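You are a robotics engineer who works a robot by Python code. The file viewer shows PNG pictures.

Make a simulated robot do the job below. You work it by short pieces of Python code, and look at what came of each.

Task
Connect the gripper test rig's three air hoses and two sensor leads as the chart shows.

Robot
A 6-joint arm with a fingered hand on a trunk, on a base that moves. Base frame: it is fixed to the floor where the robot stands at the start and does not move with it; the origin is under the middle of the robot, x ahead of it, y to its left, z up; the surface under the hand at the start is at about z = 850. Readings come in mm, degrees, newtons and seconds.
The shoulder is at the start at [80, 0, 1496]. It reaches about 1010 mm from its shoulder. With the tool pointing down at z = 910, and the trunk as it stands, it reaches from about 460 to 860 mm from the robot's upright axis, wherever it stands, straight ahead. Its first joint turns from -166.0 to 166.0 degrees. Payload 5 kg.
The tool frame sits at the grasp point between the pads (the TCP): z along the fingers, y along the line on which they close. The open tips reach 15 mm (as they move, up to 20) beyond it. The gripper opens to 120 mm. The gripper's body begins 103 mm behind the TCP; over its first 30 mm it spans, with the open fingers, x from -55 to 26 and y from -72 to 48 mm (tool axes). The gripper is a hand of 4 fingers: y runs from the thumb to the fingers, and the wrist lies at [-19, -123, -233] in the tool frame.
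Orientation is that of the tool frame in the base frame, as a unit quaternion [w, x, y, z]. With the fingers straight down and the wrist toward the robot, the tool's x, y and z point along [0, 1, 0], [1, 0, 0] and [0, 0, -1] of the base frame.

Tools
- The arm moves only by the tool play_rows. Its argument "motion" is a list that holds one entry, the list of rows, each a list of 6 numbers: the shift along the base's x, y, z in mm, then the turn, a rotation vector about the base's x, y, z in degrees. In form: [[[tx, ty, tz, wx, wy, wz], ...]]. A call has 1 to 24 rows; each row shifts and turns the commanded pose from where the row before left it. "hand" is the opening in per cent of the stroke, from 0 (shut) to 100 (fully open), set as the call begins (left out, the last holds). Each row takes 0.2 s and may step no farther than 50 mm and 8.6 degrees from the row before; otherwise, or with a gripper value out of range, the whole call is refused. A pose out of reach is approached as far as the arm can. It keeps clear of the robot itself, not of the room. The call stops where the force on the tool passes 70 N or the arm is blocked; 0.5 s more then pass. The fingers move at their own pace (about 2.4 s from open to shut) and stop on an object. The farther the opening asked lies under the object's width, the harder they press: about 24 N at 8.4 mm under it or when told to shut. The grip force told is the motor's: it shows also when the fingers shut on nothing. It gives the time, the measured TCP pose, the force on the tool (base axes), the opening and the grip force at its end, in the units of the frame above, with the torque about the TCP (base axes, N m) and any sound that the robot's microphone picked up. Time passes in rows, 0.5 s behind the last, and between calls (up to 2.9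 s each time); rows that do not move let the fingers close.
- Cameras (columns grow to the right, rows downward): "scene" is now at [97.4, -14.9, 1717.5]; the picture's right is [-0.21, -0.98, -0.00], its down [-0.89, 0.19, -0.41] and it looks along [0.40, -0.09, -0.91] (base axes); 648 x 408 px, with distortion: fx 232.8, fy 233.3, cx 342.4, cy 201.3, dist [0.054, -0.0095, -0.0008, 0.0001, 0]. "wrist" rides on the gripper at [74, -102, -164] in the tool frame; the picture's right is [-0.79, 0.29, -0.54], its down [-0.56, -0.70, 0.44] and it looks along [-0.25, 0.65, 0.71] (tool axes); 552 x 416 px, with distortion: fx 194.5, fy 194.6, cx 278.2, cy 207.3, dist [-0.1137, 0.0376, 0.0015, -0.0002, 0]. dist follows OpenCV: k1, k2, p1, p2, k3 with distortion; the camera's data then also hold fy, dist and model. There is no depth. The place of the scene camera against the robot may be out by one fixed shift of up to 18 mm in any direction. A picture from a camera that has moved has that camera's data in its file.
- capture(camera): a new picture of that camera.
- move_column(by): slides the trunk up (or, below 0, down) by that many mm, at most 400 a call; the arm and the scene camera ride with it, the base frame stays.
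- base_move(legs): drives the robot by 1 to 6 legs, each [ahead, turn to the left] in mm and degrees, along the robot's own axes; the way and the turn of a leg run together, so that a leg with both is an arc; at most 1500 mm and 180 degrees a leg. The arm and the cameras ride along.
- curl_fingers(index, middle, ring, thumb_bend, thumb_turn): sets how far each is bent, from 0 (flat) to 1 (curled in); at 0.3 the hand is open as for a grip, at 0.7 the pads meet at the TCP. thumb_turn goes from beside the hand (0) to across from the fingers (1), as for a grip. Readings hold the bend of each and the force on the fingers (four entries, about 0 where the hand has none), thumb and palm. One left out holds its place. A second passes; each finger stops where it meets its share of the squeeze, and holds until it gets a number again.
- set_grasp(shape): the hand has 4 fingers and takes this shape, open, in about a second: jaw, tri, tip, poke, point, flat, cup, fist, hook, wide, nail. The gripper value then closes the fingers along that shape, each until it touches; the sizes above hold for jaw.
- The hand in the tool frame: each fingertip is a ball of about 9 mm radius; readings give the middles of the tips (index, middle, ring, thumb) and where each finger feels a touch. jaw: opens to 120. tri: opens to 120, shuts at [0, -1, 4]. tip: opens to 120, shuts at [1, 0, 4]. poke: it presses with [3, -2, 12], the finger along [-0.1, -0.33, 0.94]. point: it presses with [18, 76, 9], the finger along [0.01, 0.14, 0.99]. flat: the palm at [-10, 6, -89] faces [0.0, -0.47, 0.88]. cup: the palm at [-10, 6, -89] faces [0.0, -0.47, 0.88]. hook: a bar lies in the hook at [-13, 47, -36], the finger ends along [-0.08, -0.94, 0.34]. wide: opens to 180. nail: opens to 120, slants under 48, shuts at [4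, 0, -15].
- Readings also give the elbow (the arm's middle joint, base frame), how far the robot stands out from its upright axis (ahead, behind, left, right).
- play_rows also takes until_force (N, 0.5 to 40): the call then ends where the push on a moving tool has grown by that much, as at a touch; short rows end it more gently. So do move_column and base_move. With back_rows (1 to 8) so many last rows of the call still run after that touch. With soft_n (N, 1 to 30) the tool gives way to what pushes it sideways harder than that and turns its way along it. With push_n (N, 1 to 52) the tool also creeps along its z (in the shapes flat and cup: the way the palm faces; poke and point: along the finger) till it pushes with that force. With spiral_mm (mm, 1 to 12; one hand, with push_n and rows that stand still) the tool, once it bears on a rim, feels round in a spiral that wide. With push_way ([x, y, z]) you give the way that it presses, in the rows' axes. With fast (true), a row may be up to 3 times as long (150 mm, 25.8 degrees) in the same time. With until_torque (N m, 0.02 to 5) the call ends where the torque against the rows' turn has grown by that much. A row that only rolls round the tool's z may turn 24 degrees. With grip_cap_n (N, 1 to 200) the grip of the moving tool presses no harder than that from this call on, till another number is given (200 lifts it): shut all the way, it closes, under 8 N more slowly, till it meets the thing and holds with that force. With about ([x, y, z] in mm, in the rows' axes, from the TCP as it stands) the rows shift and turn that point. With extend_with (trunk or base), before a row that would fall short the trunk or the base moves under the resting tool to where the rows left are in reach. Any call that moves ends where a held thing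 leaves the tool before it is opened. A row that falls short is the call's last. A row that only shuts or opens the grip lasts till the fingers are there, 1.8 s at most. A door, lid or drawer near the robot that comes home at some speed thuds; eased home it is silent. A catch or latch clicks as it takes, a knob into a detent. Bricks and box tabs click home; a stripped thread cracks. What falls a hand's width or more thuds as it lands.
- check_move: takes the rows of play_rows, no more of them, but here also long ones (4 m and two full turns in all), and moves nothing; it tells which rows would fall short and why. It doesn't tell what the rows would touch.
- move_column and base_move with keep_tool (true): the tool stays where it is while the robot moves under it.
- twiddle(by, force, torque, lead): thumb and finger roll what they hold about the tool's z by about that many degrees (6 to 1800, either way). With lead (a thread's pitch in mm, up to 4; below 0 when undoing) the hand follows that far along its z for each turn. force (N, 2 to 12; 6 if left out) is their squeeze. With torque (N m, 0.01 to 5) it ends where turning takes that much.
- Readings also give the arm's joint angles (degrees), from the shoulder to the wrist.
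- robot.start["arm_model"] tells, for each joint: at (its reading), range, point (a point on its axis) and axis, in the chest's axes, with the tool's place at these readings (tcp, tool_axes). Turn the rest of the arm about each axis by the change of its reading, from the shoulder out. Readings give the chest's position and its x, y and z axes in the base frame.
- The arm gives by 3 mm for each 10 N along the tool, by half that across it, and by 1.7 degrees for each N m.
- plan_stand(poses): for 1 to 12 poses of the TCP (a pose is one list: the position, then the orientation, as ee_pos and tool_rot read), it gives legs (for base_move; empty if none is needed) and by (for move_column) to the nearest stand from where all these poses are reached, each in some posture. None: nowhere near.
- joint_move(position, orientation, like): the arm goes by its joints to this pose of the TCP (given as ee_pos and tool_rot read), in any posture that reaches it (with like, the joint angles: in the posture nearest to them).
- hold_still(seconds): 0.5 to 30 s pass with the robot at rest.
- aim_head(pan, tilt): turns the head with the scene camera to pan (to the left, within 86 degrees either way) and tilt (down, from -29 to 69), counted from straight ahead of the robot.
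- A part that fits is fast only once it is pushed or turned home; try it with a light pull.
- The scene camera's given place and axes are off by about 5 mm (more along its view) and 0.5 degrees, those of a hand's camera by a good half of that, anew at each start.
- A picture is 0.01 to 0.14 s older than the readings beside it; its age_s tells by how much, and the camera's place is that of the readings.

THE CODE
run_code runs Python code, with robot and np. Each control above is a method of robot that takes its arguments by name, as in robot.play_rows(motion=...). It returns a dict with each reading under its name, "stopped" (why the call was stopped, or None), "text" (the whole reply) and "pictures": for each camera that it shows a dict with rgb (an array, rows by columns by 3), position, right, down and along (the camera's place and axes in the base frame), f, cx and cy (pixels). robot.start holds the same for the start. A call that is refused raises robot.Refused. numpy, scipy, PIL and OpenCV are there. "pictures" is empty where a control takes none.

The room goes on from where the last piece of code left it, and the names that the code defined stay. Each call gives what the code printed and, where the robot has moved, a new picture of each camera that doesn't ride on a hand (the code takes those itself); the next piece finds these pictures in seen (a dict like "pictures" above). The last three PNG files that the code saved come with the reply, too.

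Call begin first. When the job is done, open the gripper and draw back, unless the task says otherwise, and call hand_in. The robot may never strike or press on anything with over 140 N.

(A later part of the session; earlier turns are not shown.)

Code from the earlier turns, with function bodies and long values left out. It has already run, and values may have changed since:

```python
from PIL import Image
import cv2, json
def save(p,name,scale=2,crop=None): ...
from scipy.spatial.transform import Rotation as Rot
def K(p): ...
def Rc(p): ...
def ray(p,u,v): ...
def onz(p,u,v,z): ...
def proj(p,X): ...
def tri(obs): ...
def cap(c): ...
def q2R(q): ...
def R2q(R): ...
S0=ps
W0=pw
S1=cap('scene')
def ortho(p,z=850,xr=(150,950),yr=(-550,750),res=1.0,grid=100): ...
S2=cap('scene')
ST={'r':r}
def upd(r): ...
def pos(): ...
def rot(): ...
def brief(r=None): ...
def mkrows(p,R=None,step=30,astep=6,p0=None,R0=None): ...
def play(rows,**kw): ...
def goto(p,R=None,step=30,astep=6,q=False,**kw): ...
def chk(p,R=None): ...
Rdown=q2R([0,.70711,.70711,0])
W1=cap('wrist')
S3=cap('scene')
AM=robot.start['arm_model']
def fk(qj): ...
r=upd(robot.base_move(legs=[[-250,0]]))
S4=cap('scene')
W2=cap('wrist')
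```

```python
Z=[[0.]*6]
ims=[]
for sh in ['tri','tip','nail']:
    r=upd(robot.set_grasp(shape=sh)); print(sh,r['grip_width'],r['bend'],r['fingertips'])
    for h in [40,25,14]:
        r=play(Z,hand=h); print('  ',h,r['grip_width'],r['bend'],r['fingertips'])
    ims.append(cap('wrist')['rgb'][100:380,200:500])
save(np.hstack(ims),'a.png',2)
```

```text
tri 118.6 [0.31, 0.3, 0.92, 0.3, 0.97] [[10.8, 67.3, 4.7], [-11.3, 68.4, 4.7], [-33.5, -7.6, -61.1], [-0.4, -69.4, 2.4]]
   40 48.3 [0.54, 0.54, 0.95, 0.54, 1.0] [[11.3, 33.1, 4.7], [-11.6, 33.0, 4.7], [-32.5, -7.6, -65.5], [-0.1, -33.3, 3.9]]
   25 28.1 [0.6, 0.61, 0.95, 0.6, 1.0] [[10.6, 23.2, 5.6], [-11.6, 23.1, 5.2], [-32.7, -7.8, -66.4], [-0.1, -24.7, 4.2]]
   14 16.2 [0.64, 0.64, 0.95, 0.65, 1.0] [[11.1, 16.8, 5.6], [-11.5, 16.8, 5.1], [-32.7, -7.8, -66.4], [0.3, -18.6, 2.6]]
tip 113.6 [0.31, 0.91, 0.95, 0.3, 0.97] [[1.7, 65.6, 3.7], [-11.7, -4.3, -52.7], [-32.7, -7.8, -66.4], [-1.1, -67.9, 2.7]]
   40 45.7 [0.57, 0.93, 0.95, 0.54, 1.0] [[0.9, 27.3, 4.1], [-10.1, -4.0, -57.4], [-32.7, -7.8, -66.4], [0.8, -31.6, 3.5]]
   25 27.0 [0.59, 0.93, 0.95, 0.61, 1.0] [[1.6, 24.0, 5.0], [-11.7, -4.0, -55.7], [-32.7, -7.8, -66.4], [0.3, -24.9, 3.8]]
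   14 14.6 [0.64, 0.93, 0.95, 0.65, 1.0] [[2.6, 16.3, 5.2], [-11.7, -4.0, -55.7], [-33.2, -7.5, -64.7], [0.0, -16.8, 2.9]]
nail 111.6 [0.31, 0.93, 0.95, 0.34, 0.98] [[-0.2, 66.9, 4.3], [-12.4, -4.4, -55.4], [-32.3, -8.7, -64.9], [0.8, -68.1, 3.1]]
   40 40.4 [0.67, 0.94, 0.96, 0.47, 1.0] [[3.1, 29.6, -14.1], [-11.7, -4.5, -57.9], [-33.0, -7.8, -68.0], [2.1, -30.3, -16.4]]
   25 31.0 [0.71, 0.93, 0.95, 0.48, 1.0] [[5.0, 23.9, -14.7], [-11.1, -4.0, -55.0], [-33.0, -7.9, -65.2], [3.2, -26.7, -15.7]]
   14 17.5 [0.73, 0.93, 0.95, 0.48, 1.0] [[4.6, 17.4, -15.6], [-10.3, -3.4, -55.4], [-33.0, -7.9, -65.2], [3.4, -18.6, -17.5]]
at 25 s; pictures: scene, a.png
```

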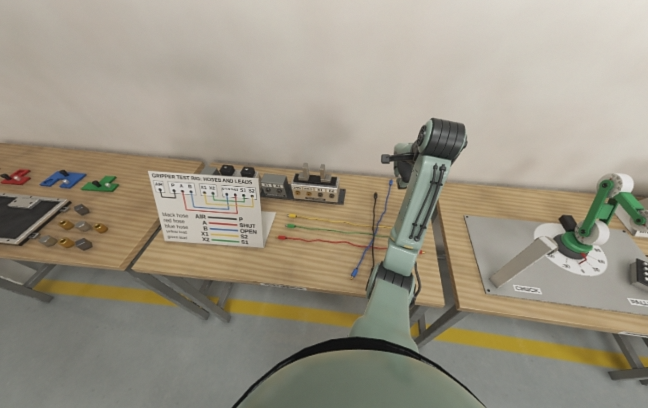

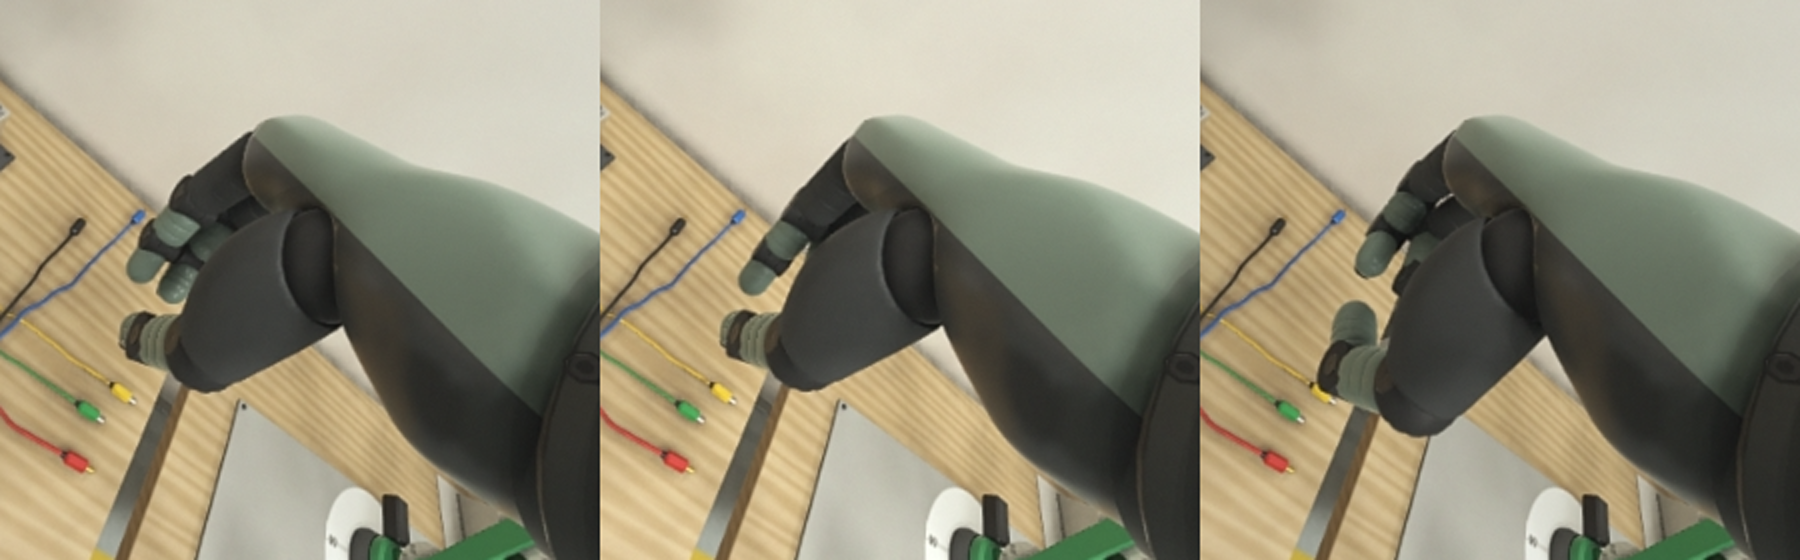

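```python
from scipy.optimize import least_squares
LIM=np.array(AM['range'])
p00,R00,pts0=fk([0]*7)
Wt=R00.T@(pts0[5]-p00); print('wrist in tool',Wt, 'axis6 in tool',R00.T@np.array([0,0,-1.])*100)
def Ry(a): return Rot.from_euler('y',a,degrees=True).as_matrix()
def Rz(a): return Rot.from_euler('z',a,degrees=True).as_matrix()
def Rx(a): return Rot.from_euler('x',a,degrees=True).as_matrix()
def wrap(a): return (a+180)%360-180
def ik(p,R,base=None,cz=None):
    # base=(x,y,heading) ; returns both wrist solutions
    if base is None: base=BASE()
    if cz is None: cz=ST['r']['chest position'][2]
    Rb=Rz(base[2]); pc=Rb.T@(np.array(p,float)-[base[0],base[1],cz]); Rr=Rb.T@R
    W=pc+Rr@Wt-np.array([79.8,0.2,0.1])
    q0=-np.degrees(np.arctan2(W[1],W[0])); rr=np.hypot(W[0],W[1]); zz=W[2]
    L1=np.hypot(38.7,407.1);L2=np.hypot(38.7,339.9);D=np.hypot(rr,zz)
    if D>L1+L2-1: return []
    a1=np.degrees(np.arctan2(38.7,407.1));a2=np.degrees(np.arctan2(38.7,339.9))
    bend=180-np.degrees(np.arccos((L1**2+L2**2-D**2)/(2*L1*L2)))
    q3=bend+a1+a2
    th=np.degrees(np.arctan2(rr,-zz))-np.degrees(np.arccos((L1**2+D**2-L2**2)/(2*L1*D)))
    q1=th-a1
    A=Rz(-q0)@Ry(-(q1+q3))
    M=A.T@Rr@R00.T  # = Rz(-q4) Ry(-q5) Rz(-q6)
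    e=Rot.from_matrix(M).as_euler('ZYZ',degrees=True)
    out=[]
    for (a,b,c) in [e,(e[0]+180,-e[1],e[2]+180)]:
        out.append(np.array([q0,q1,0,q3,wrap(-a),-b,wrap(-c)]))
    return out
def BASE():
    c=ST['r']['chest position'];ax=ST['r']['chest axes'][0]
    return (c[0],c[1],np.degrees(np.arctan2(ax[1],ax[0])))
def margin(q):
    m=np.minimum(q-LIM[:,0],LIM[:,1]-q); m[2]=999; return m.min()
print(ST['r']['joint angles'],ik(pos(),rot()))
def Rtool(yaw,pitch=0,roll=0):
    # yaw: heading of tool +x ; pitch>0 : hand leans back (away from tool +x)
    return Rz(yaw)@Ry(-pitch)@Rx(roll)@np.diag([1.,-1,-1])
for cz in [1560,1496,1400]:
  for d in [450,550,650]:
    print('cz',cz,'d',d)
    for yaw in range(-180,180,45):
        s=ik([d,0,870],Rtool(yaw),(0,0,0),cz)
        print('   ',yaw,[ (np.round(q[[1,3,4,5,6]]).astype(int).tolist(),int(margin(q))) for q in s])
```

```text
wrist in tool [ -19.5 -122.9 -233. ] axis6 in tool [ 0.  60.2 79.9]
[22.8, 36.0, 0.0, 115.1, 14.8, -115.2, -12.1] [array([  22.6,   36.2,    0. ,  114.9,   14.6, -115.2,  -12.2]), array([  22.6,   36.2,    0. ,  114.9, -165.4,  115.2,  167.8])]
cz 1560 d 450
    -180 [([5, 83, 35, -98, -106], 16), ([5, 83, -145, 98, 74], 16)]
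    -135 [([15, 69, 23, -114, -140], 1), ([15, 69, -157, 114, 40], 1)]
    -90 [([18, 65, 2, -120, -177], -5), ([18, 65, -178, 120, 3], -14)]
    -45 [([11, 74, -21, -116, 144], -1), ([11, 74, 159, 116, -36], -1)]
    0 [([-1, 89, -35, -100, 107], 15), ([-1, 89, 145, 100, -73], 15)]
    45 [([-14, 101, -34, -71, 67], 44), ([-14, 101, 146, 71, -113], 17)]
    90 [([-18, 105, 4, -50, -6], 42), ([-18, 105, -176, 50, 174], -12)]
    135 [([-9, 97, 34, -73, -70], 41), ([-9, 97, -146, 73, 110], 18)]
cz 1560 d 550
    -180 [([20, 62, 36, -92, -106], 23), ([20, 62, -144, 92, 74], 19)]
    -135 [([35, 36, 22, -101, -144], 14), ([35, 36, -158, 101, 36], 5)]
    -90 [([43, 20, 1, -100, -178], -6), ([43, 20, -179, 100, 2], -14)]
    -45 [([29, 47, -21, -107, 145], 8), ([29, 47, 159, 107, -35], 4)]
    0 [([13, 71, -36, -95, 105], 20), ([13, 71, 144, 95, -75], 19)]
    45 [([0, 88, -32, -69, 63], 46), ([0, 88, 148, 69, -117], 16)]
    90 [([-4, 93, 2, -51, -4], 54), ([-4, 93, -178, 51, 176], -13)]
    135 [([5, 83, 33, -70, -66], 45), ([5, 83, -147, 70, 114], 17)]
cz 1560 d 650
    -180 []
    -135 []
    -90 []
    -45 []
    0 [([32, 42, -36, -84, 110], 30), ([32, 42, 144, 84, -70], 20)]
    45 [([15, 69, -33, -64, 63], 50), ([15, 69, 147, 64, -117], 16)]
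    90 [([10, 75, 2, -49, -3], 66), ([10, 75, -178, 49, 177], -13)]
    135 [([20, 61, 34, -63, -67], 51), ([20, 61, -146, 63, 113], 18)]
cz 1496 d 450
    -180 [([4, 94, 37, -107, -99], 7), ([4, 94, -143, 107, 81], 7)]
    -135 [([14, 82, 25, -124, -135], -8), ([14, 82, -155, 124, 45], -8)]
    -90 [([16, 78, 2, -131, -177], -16), ([16, 78, -178, 131, 3], -16)]
    -45 [([11, 86, -24, -127, 139], -11), ([11, 86, 156, 127, -41], -11)]
    0 [([-1, 100, -37, -109, 100], 6), ([-1, 100, 143, 109, -80], 6)]
    45 [([-14, 113, -32, -80, 61], 34), ([-14, 113, 148, 80, -119], 16)]
    90 [([-19, 116, 3, -60, -5], 30), ([-19, 116, -177, 60, 175], -12)]
    135 [([-9, 108, 33, -82, -63], 32), ([-9, 108, -147, 82, 117], 17)]
cz 1496 d 550
    -180 [([18, 75, 36, -101, -99], 13), ([18, 75, -144, 101, 81], 13)]
    -135 [([30, 56, 24, -115, -138], 0), ([30, 56, -156, 115, 42], 0)]
    -90 [([34, 49, 1, -120, -178], -5), ([34, 49, -179, 120, 2], -14)]
    -45 [([26, 63, -23, -119, 140], -3), ([26, 63, 157, 119, -40], -3)]
    0 [([12, 83, -37, -104, 99], 11), ([12, 83, 143, 104, -81], 11)]
    45 [([-1, 99, -31, -78, 57], 36), ([-1, 99, 149, 78, -123], 14)]
    90 [([-5, 104, 2, -62, -4], 43), ([-5, 104, -178, 62, 176], -13)]
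    135 [([4, 94, 32, -79, -60], 35), ([4, 94, -148, 79, 120], 15)]
cz 1496 d 650
    -180 [([36, 45, 36, -90, -104], 24), ([36, 45, -144, 90, 76], 20)]
    -135 []
    -90 []
    -45 []
    0 [([28, 60, -36, -96, 101], 19), ([28, 60, 144, 96, -79], 19)]
    45 [([14, 82, -30, -74, 57], 41), ([14, 82, 150, 74, -123], 14)]
    90 [([10, 87, 2, -60, -3], 55), ([10, 87, -178, 60, 177], -14)]
    135 [([18, 75, 32, -73, -60], 41), ([18, 75, -148, 73, 120], 15)]
cz 1400 d 450
    -180 [([6, 108, 41, -119, -88], -4), ([6, 108, -139, 119, 92], -4)]
    -135 [([15, 96, 32, -138, -125], -22), ([15, 96, -148, 138, 55], -22)]
    -90 [([18, 92, 2, -147, -176], -31), ([18, 92, -178, 147, 4], -31)]
    -45 [([12, 100, -30, -141, 129], -25), ([12, 100, 150, 141, -51], -25)]
    0 [([1, 114, -42, -121, 89], -6), ([1, 114, 138, 121, -91], -6)]
    45 [([-12, 127, -32, -94, 52], 20), ([-12, 127, 148, 94, -128], 15)]
    90 [([-16, 131, 3, -77, -4], 16), ([-16, 131, -177, 77, 176], -13)]
    135 [([-7, 122, 33, -96, -54], 18), ([-7, 122, -147, 96, 126], 16)]
cz 1400 d 550
    -180 [([19, 90, 40, -114, -89], 1), ([19, 90, -140, 114, 91], 1)]
    -135 [([30, 73, 29, -130, -129], -14), ([30, 73, -151, 130, 51], -14)]
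    -90 [([33, 68, 2, -138, -177], -22), ([33, 68, -178, 138, 3], -22)]
    -45 [([26, 79, -28, -133, 131], -18), ([26, 79, 152, 133, -49], -18)]
    0 [([14, 97, -40, -116, 88], -1), ([14, 97, 140, 116, -92], -1)]
    45 [([2, 113, -30, -92, 49], 23), ([2, 113, 150, 92, -131], 13)]
    90 [([-2, 117, 2, -79, -3], 29), ([-2, 117, -178, 79, 177], -14)]
    135 [([6, 108, 31, -93, -52], 22), ([6, 108, -149, 93, 128], 15)]
cz 1400 d 650
    -180 [([34, 65, 37, -105, -94], 10), ([34, 65, -143, 105, 86], 10)]
    -135 [([51, 34, 24, -113, -137], 1), ([51, 34, -156, 113, 43], 1)]
    -90 []
    -45 [([44, 47, -24, -120, 137], -5), ([44, 47, 156, 120, -43], -5)]
    0 [([28, 76, -38, -109, 91], 6), ([28, 76, 142, 109, -89], 6)]
    45 [([15, 96, -29, -87, 49], 27), ([15, 96, 151, 87, -131], 13)]
    90 [([11, 101, 2, -76, -2], 39), ([11, 101, -178, 76, 178], -14)]
    135 [([20, 89, 30, -87, -52], 28), ([20, 89, -150, 87, 128], 14)]
at 25 s; pictures: none, as the robot has not moved
```

```python
upd(robot.set_grasp(shape='tri'))
print(ik([330,-200,960],Rtool(90)))
goto([380,-200,1100],Rtool(90))
goto([330,-200,940],Rtool(90),hand=40)
W3=cap('wrist'); save(W3,'a.png',2)
Image.fromarray(ortho(W3,z=858,xr=(180,420),yr=(-240,40),res=0.25,grid=20)).save('b.png')
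```

```text
[array([ 30.3,   9.6,   0. , 102.7,  18. , -79.7, -28.3]), array([  30.3,    9.6,    0. ,  102.7, -162. ,   79.7,  151.7])]
t 28.0 pos [380.1, -200.4, 1100.4] q [0.003, 0.707, 0.707, -0.001] F [0.2, 0.2, -1.1] T [0.01, 0.04, 0.0] w 119.7 gf 0.0 ff [0.0, 0.0, 0.0, 0.0, 0.0, 0.0] stop None
    ["joints allow a turn about the tool's z of: [90.0, -60.0]"]
t 29.6 pos [327.5, -197.7, 939.8] q [0.0, 0.708, 0.706, 0.004] F [1.1, -0.2, 0.4] T [0.0, 0.02, -0.02] w 50.6 gf 0.0 ff [0.1, 0.1, 0.1, 0.0, 0.0, 0.0] stop None
    ["joints allow a turn about the tool's z of: [120.0, -100.0]"]
at 30 s; pictures: scene, a.png, b.png
```

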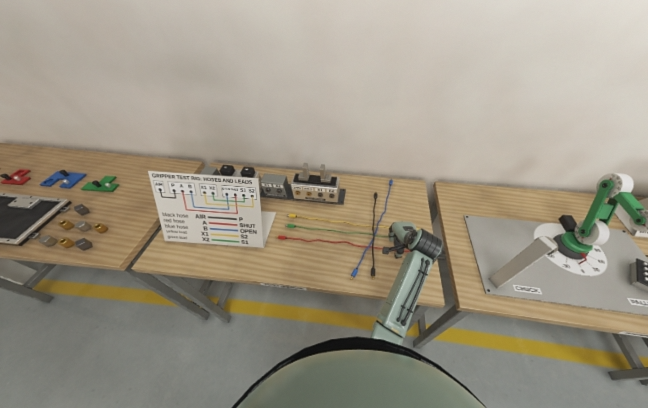

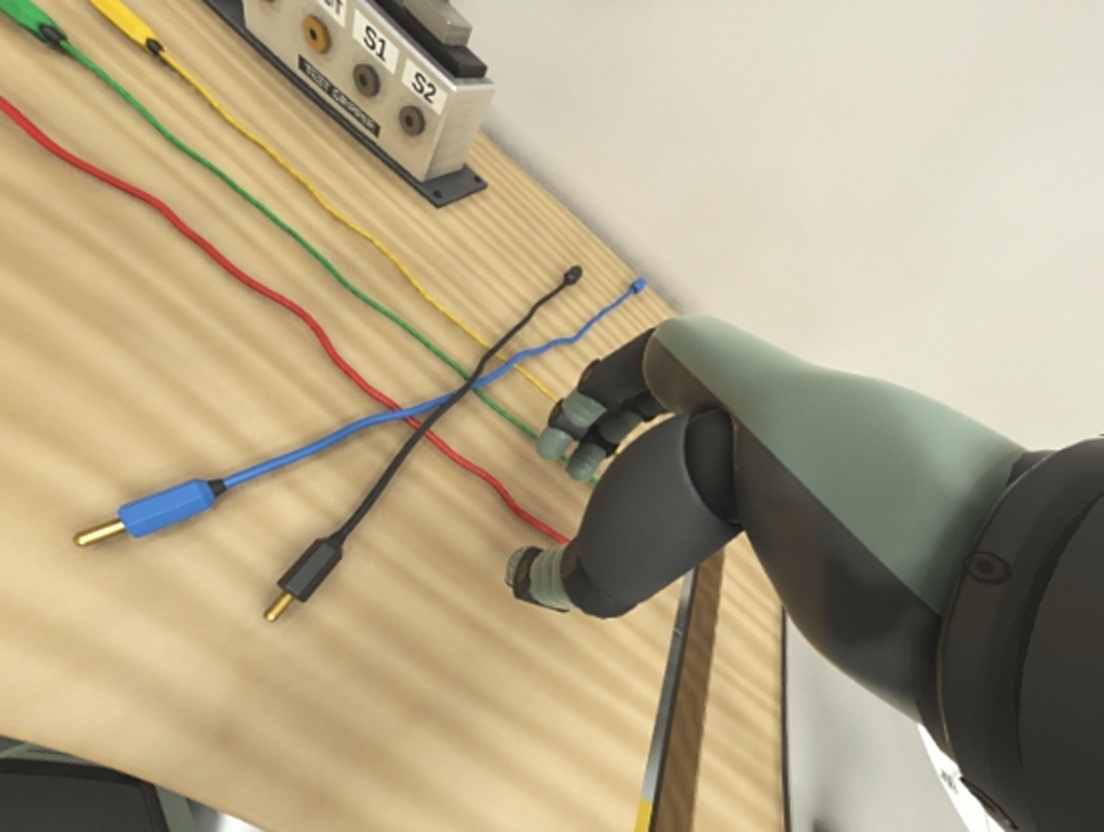

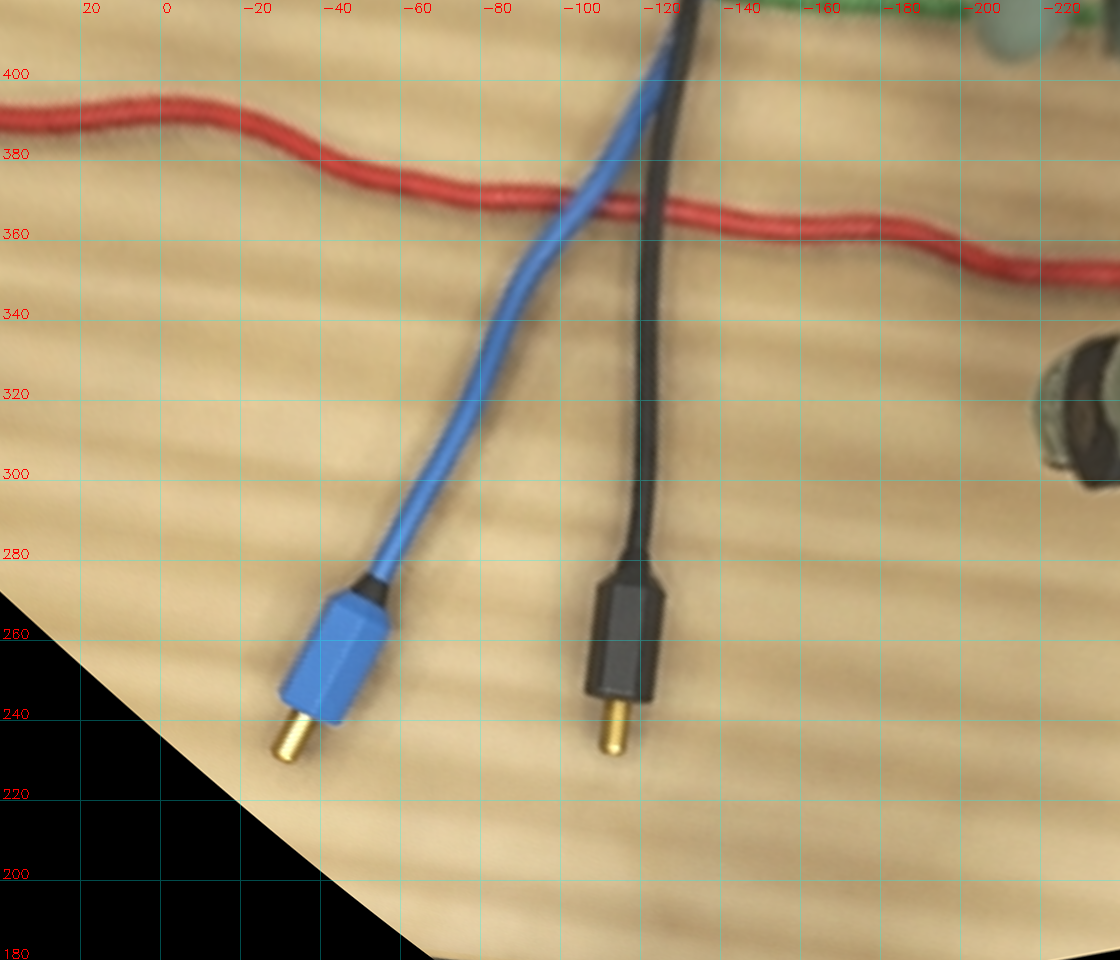

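```python
def shot(c='wrist'):
    p=cap(c); p['tp']=pos(); p['tR']=rot(); return p
def settle(n=2,**kw): return play(Z*n,**kw)
def view(p,X,size=120,out=600,up=(0,0,1)):
    # virtual pinhole view centred on X; size = mm across at X ; returns img, and virtual camera
    X=np.array(X,float); a=X-p['position']; D=np.linalg.norm(a); a/=D
    rr=np.cross(a,np.array(up,float)); rr/=np.linalg.norm(rr); dn=np.cross(a,rr)
    ow,oh=(out,out) if np.isscalar(out) else out
    f=ow*D/size
    v=dict(position=np.array(p['position']),right=rr,down=dn,along=a,f=f,fy=f,cx=(ow-1)/2,cy=(oh-1)/2,dist=np.zeros(5))
    m1,m2=cv2.initUndistortRectifyMap(K(p),np.array(p['dist'],float),Rc(v).T@Rc(p),K(v),(ow,oh),cv2.CV_32FC1)
    v['rgb']=cv2.remap(p['rgb'],m1,m2,cv2.INTER_CUBIC); v['src']=p
    return v
W3['tp']=pos();W3['tR']=rot()
CAL=[W3]
for P,yaw in [([300,-170,900],90),([300,-120,920],135),([310,-100,920],180),([260,-160,920],30)]:
    print([int(margin(q)) for q in ik(P,Rtool(yaw))])
    goto(P,Rtool(yaw),q=True); settle(); brief(); CAL.append(shot())
save(np.hstack([view(p,[255,-115,857],80,380,up=(1,0,0))['rgb'] for p in CAL]),'a.png',1)
save(np.hstack([view(p,[252,-41,857],80,380,up=(1,0,0))['rgb'] for p in CAL]),'b.png',1)
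save(np.vstack([np.hstack([p['rgb'] for p in CAL[1:3]]),np.hstack([p['rgb'] for p in CAL[3:5]])]),'c.png',1.5)
```

```text
[43, 1]
t 31.0 pos [301.1, -170.2, 901.7] q [-0.004, 0.707, 0.707, 0.0] F [-0.3, 0.1, 0.2] T [-0.04, 0.03, -0.01] w 47.5 gf 0.0 ff [0.0, 0.0, 0.1, 0.0, 0.1, 0.0] stop None
    ['mean force: [-0.11, 0.18, 0.01]', "joints allow a turn about the tool's z of: [130.0, -110.0]"]
[22, 19]
t 33.6 pos [299.7, -119.1, 919.9] q [0.003, 0.384, 0.923, -0.001] F [0.1, 0.3, 1.1] T [0.01, -0.01, 0.02] w 47.5 gf 0.1 ff [0.0, 0.1, 0.1, 0.1, 0.0, 0.0] stop None
    ['mean force: [0.07, 0.07, 0.0]', "joints allow a turn about the tool's z of: [160.0, -50.0]"]
[3, 3]
t 36.0 pos [310.3, -102.3, 918.8] q [0.001, 0.0, 1.0, 0.001] F [-0.2, -0.7, -0.2] T [0.02, 0.01, -0.01] w 47.5 gf 0.0 ff [0.1, 0.0, 0.0, 0.0, 0.0, 0.0] stop None
    ['mean force: [-0.29, -0.24, 0.31]', "joints allow a turn about the tool's z of: [200.0, -10.0]"]
[32, 11]
t 42.5 pos [261.6, -159.6, 918.4] q [-0.002, 0.966, 0.26, 0.002] F [-0.2, 0.2, -0.7] T [0.0, 0.02, 0.0] w 47.5 gf 0.0 ff [0.1, 0.0, 0.0, 0.1, 0.0, 0.0] stop None
    ['mean force: [0.23, -0.05, -0.51]', "joints allow a turn about the tool's z of: [60.0, -140.0]"]
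at 43 s; pictures: scene, a.png, b.png, c.png
```

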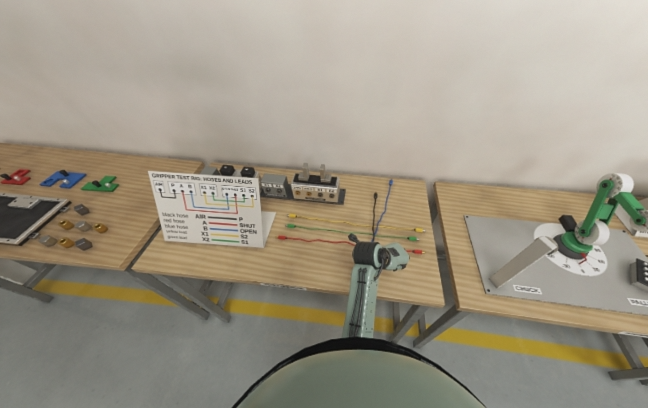

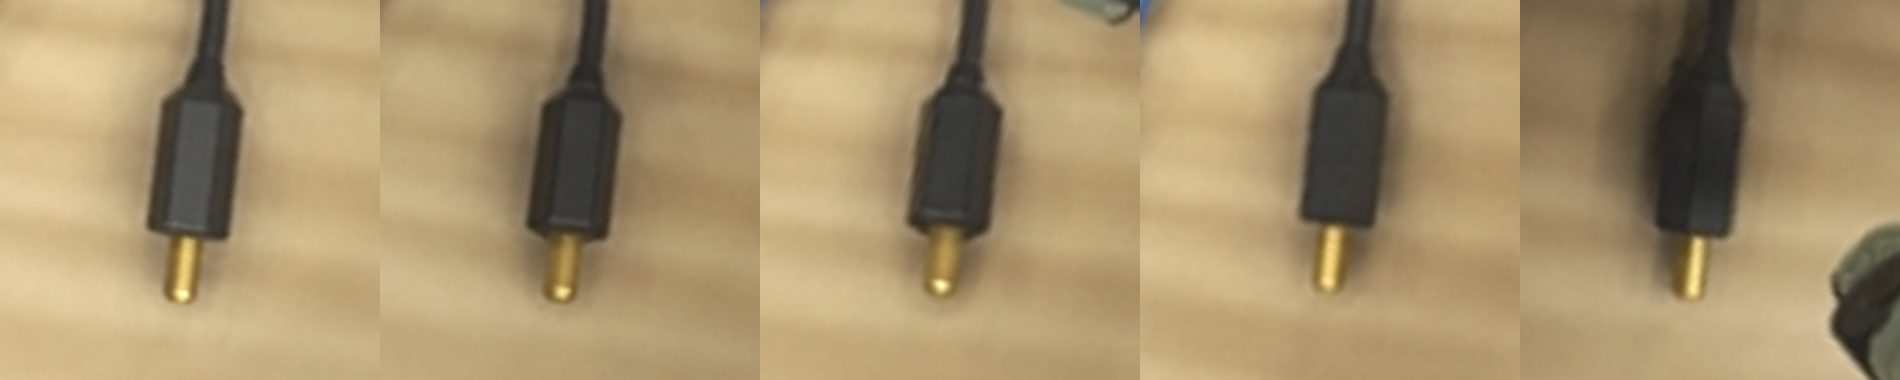

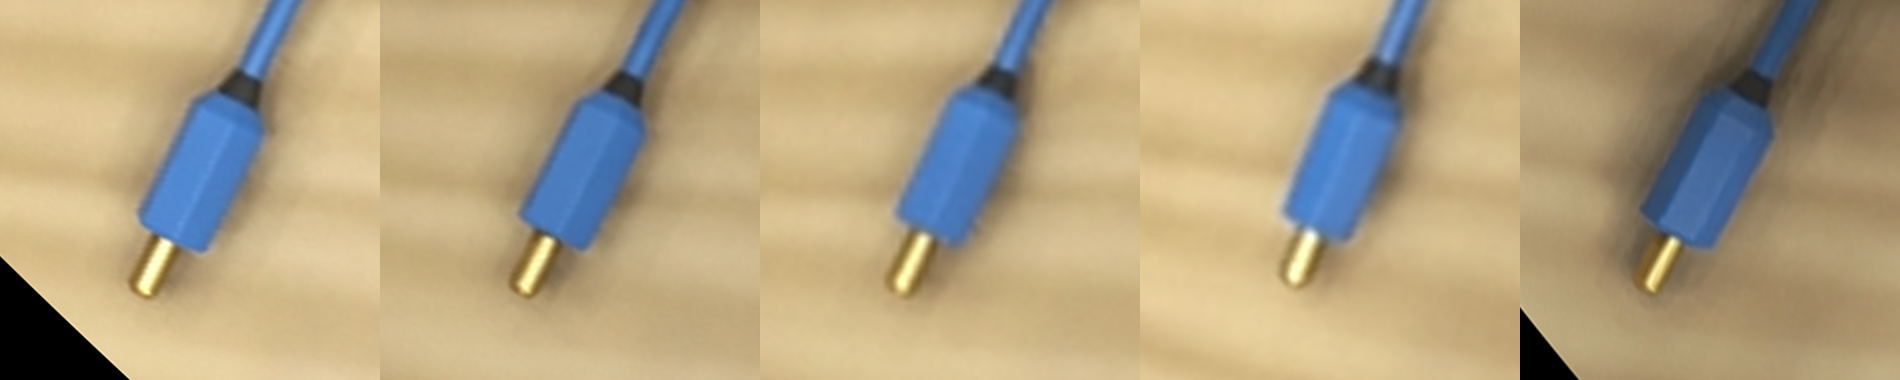

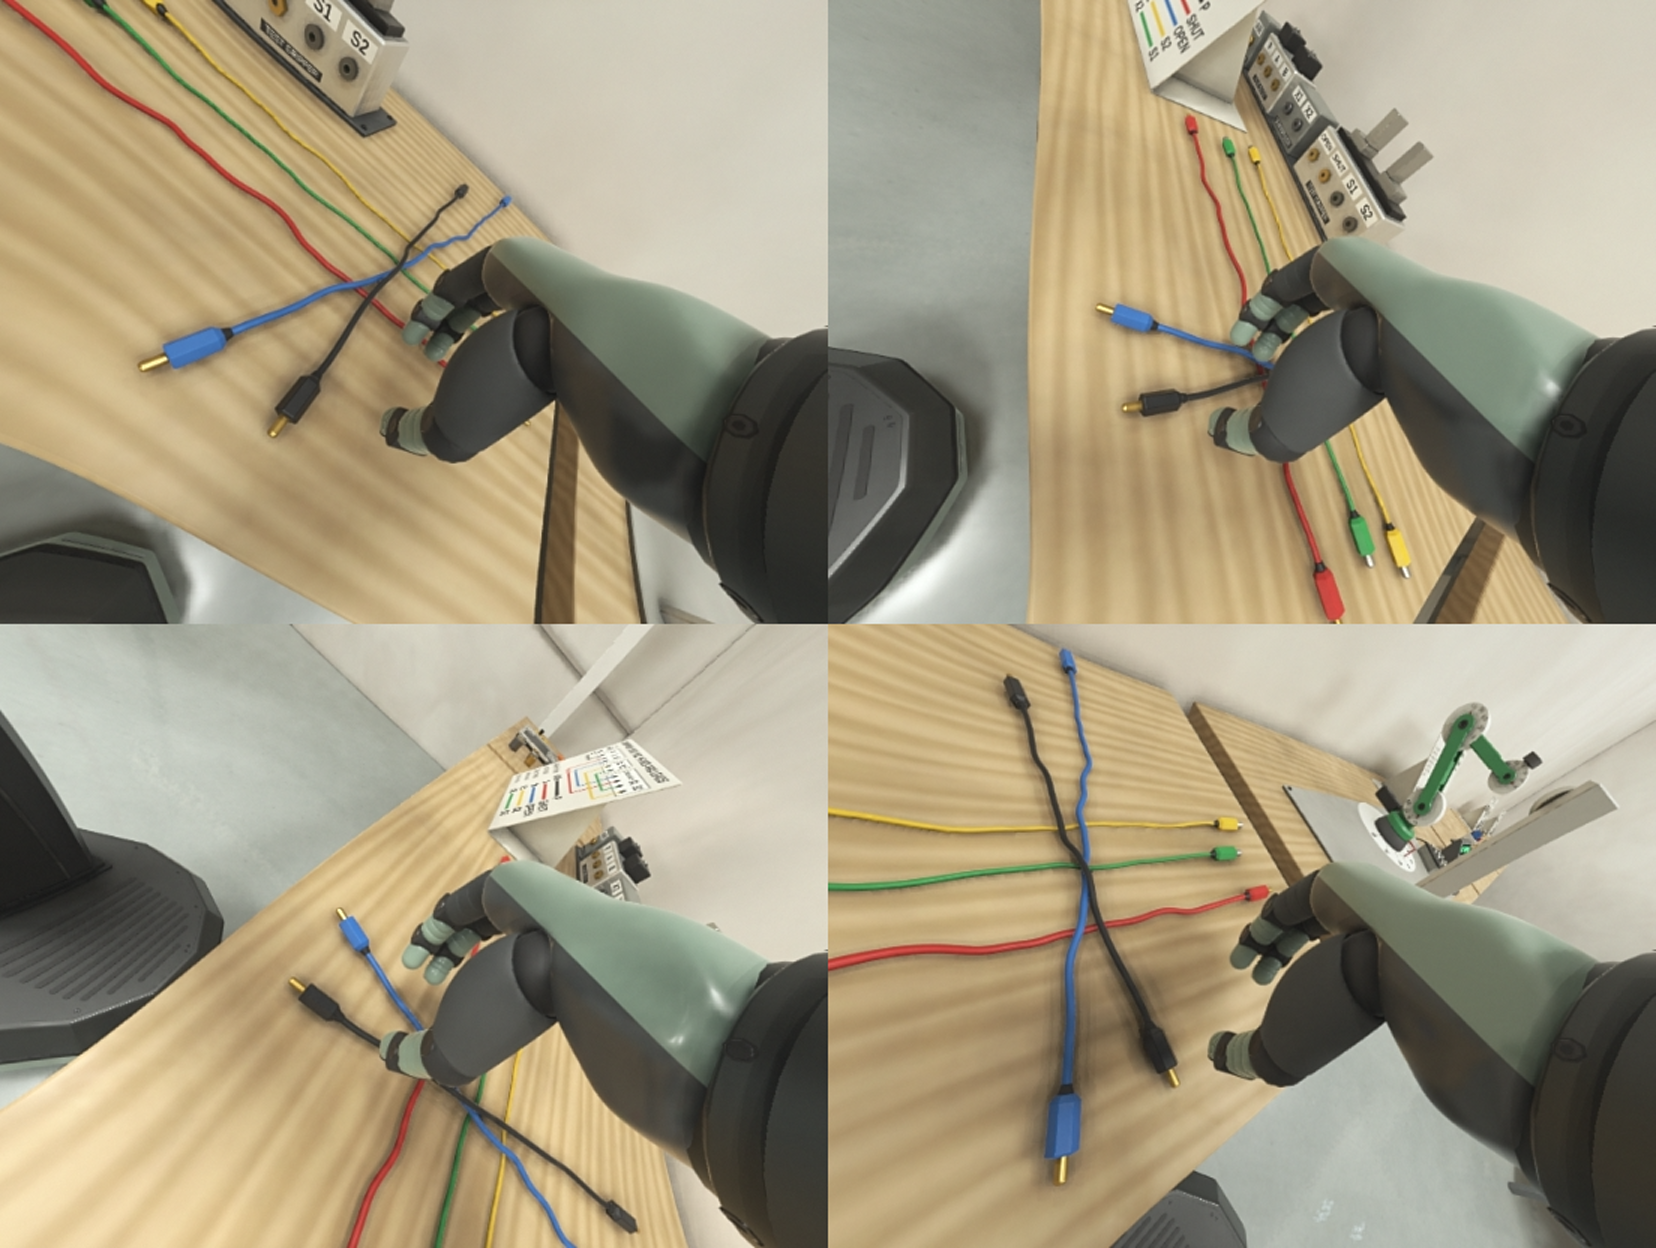

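```python
goto([330,-160,1000],Rtool(60),q=True)
goto([400,-160,1180],Rtool(90))
upd(robot.aim_head(pan=25,tilt=55)); S5=cap('scene'); save(S5,'a.png',2.5)
Image.fromarray(ortho(S5,z=0,xr=(-300,900),yr=(-700,1400),res=1.5)).save('b.png')
```

```text
t 45.8 pos [403.3, -160.8, 1178.8] q [-0.001, 0.708, 0.706, -0.002] F [-0.1, 0.1, 0.2] T [0.01, -0.01, 0.03] w 47.5 gf 0.1 ff [0.0, 0.1, 0.1, 0.1, 0.0, 0.0] stop None
    ["joints allow a turn about the tool's z of: [70.0, -40.0]"]
at 47 s; pictures: scene, a.png, b.png
```

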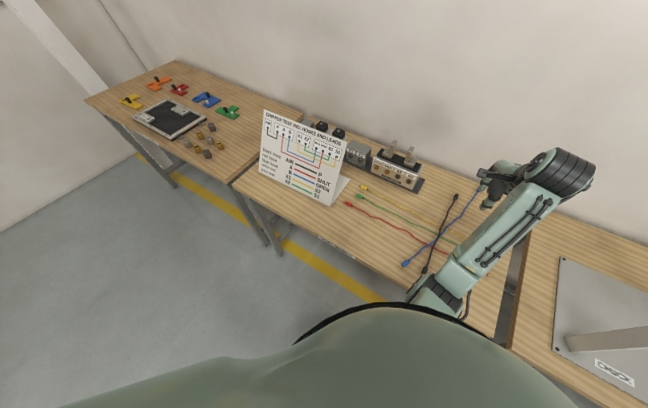

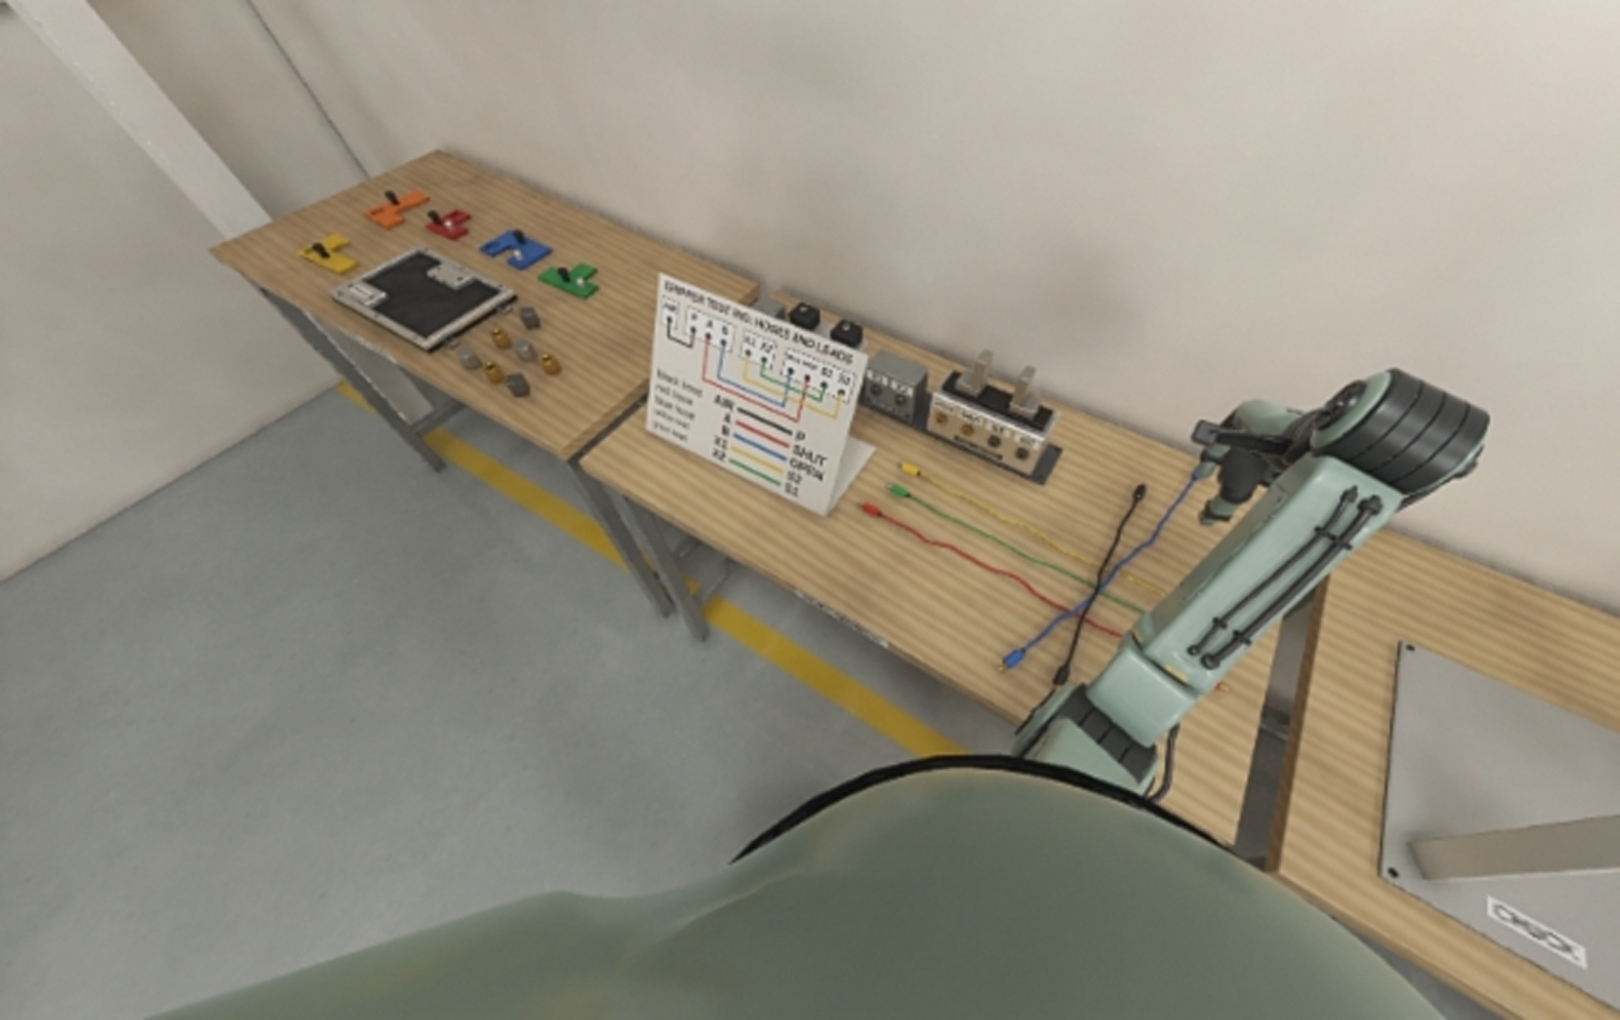

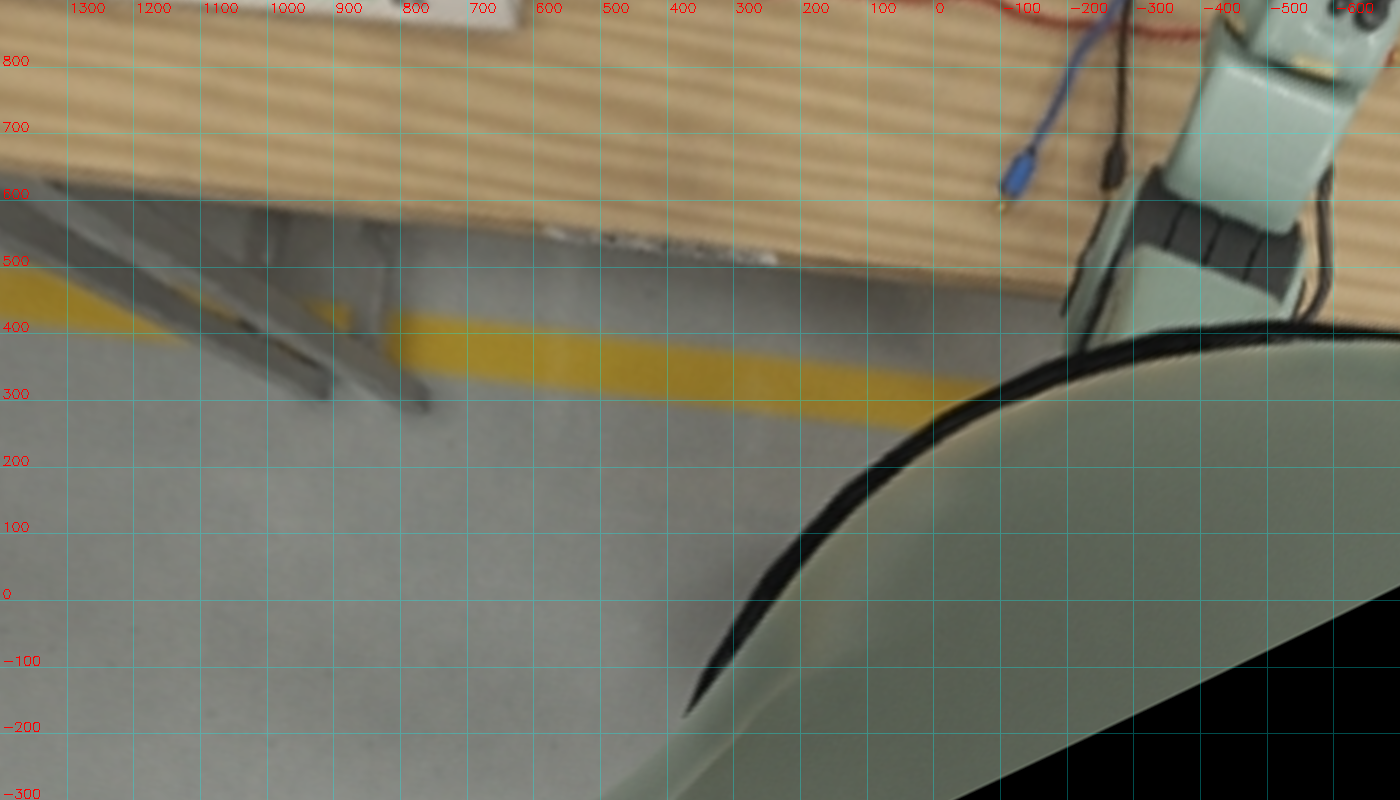

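```python
a=[ortho(p,z=z,xr=(-600,250),yr=(-450,450),res=2.0) for z in (100,250) for p in (CAL[1],CAL[2],CAL[3])]
Image.fromarray(np.vstack([np.hstack(a[:3]),np.hstack(a[3:])])).save('a.png')
print(robot.plan_stand(poses=[[665,650,897]+R2q(Rtool(-6))])['text'])
```

```text
legs: [[0.0, 74.7], [855.1, 0.0], [0.0, -74.7]]
by: -200.0
at 47 s; pictures: scene, a.png
```

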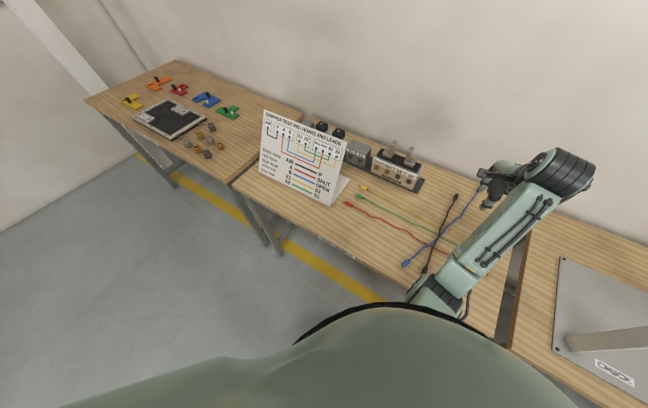

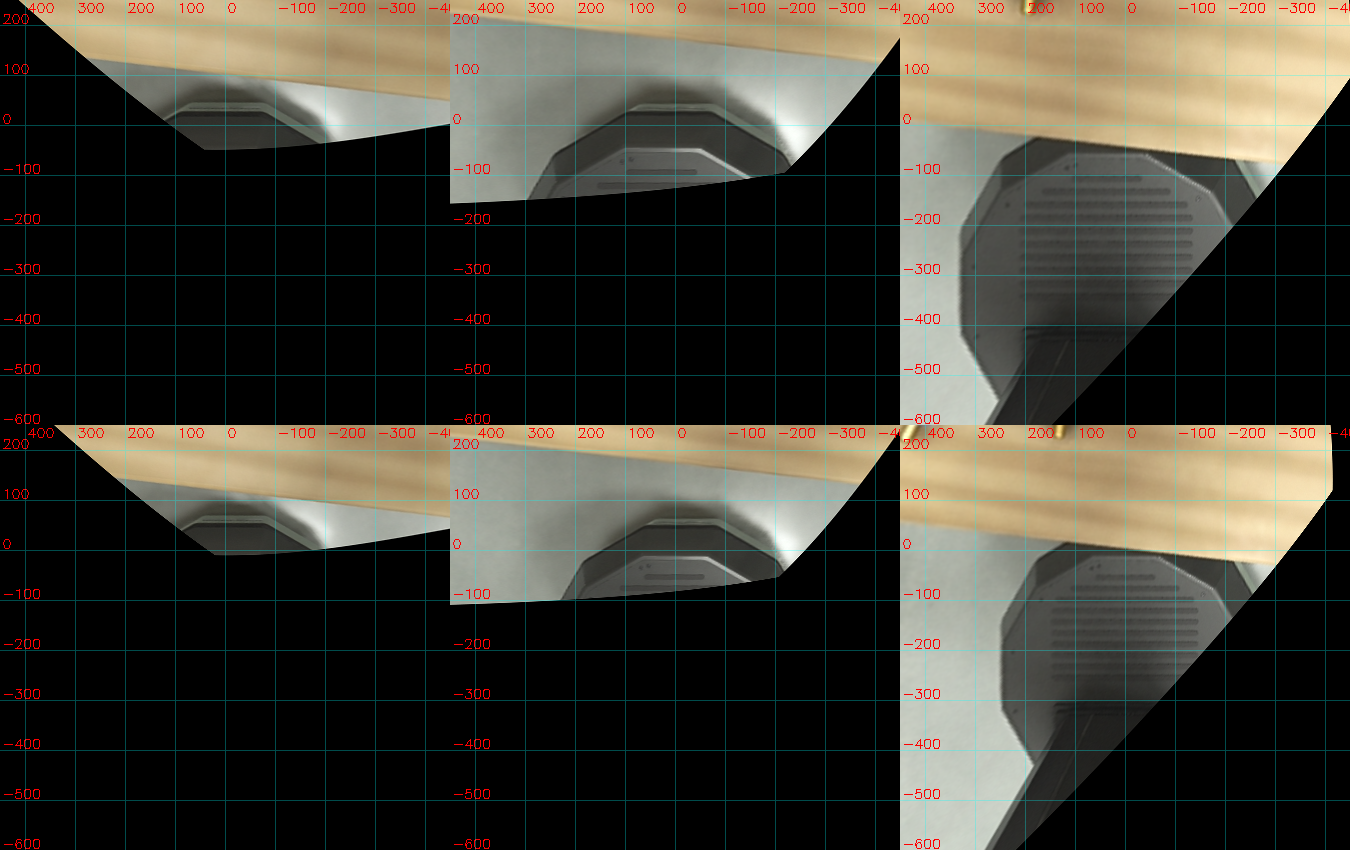

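```python
LEGS=np.array([[290,760],[300,910],[190,-310],[160,-450]])
def drive(x,y,h,back=False,dry=False,**kw):
    b=BASE(); d=np.array([x-b[0],y-b[1]]); L=np.linalg.norm(d); a=np.degrees(np.arctan2(d[1],d[0]))
    if back: a=wrap(a+180);L=-L
    legs=[[0,float(wrap(a-b[2]))],[float(L),0]]
    if h is not None: legs.append([0,float(wrap(h-a))])
    legs=[l for l in legs if abs(l[0])>1 or abs(l[1])>0.3]
    print('legs',np.round(legs,1).tolist(),'leg clearance',np.linalg.norm(LEGS-[x,y],axis=1).min())
    if dry: return
    r=upd(robot.base_move(legs=legs,**kw)); brief(); print('base',np.round(BASE(),1),r['robot x, y, heading']); return r
upd(robot.move_column(by=55)); brief()
drive(10,300,-6)
upd(robot.aim_head(pan=15,tilt=40)); S6=cap('scene'); save(S6,'a.png',2.5)
W4=shot(); save(W4,'b.png',2)
```

```text
t 48.4 pos [403.2, -160.9, 1233.9] q [0.0, 0.709, 0.706, -0.001] F [-0.7, -0.6, 0.1] T [0.0, 0.03, -0.01] w 47.5 gf 0.1 ff [0.0, 0.1, 0.0, 0.1, 0.0, 0.0] stop None
legs [[0.0, 49.3], [396.2, 0.0], [0.0, -55.3]] leg clearance 538.5164807134504
t 56.6 pos [635.6, 63.0, 1232.7] q [0.001, 0.747, 0.664, 0.001] F [0.0, 0.4, 0.0] T [0.0, 0.01, -0.01] w 47.5 gf 0.0 ff [0.0, 0.0, 0.0, 0.1, 0.1, 0.0] stop None
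base [  6.9 296.   -6.5] [5.3, 294.0, -6.6]
at 58 s; pictures: scene, a.png, b.png
```

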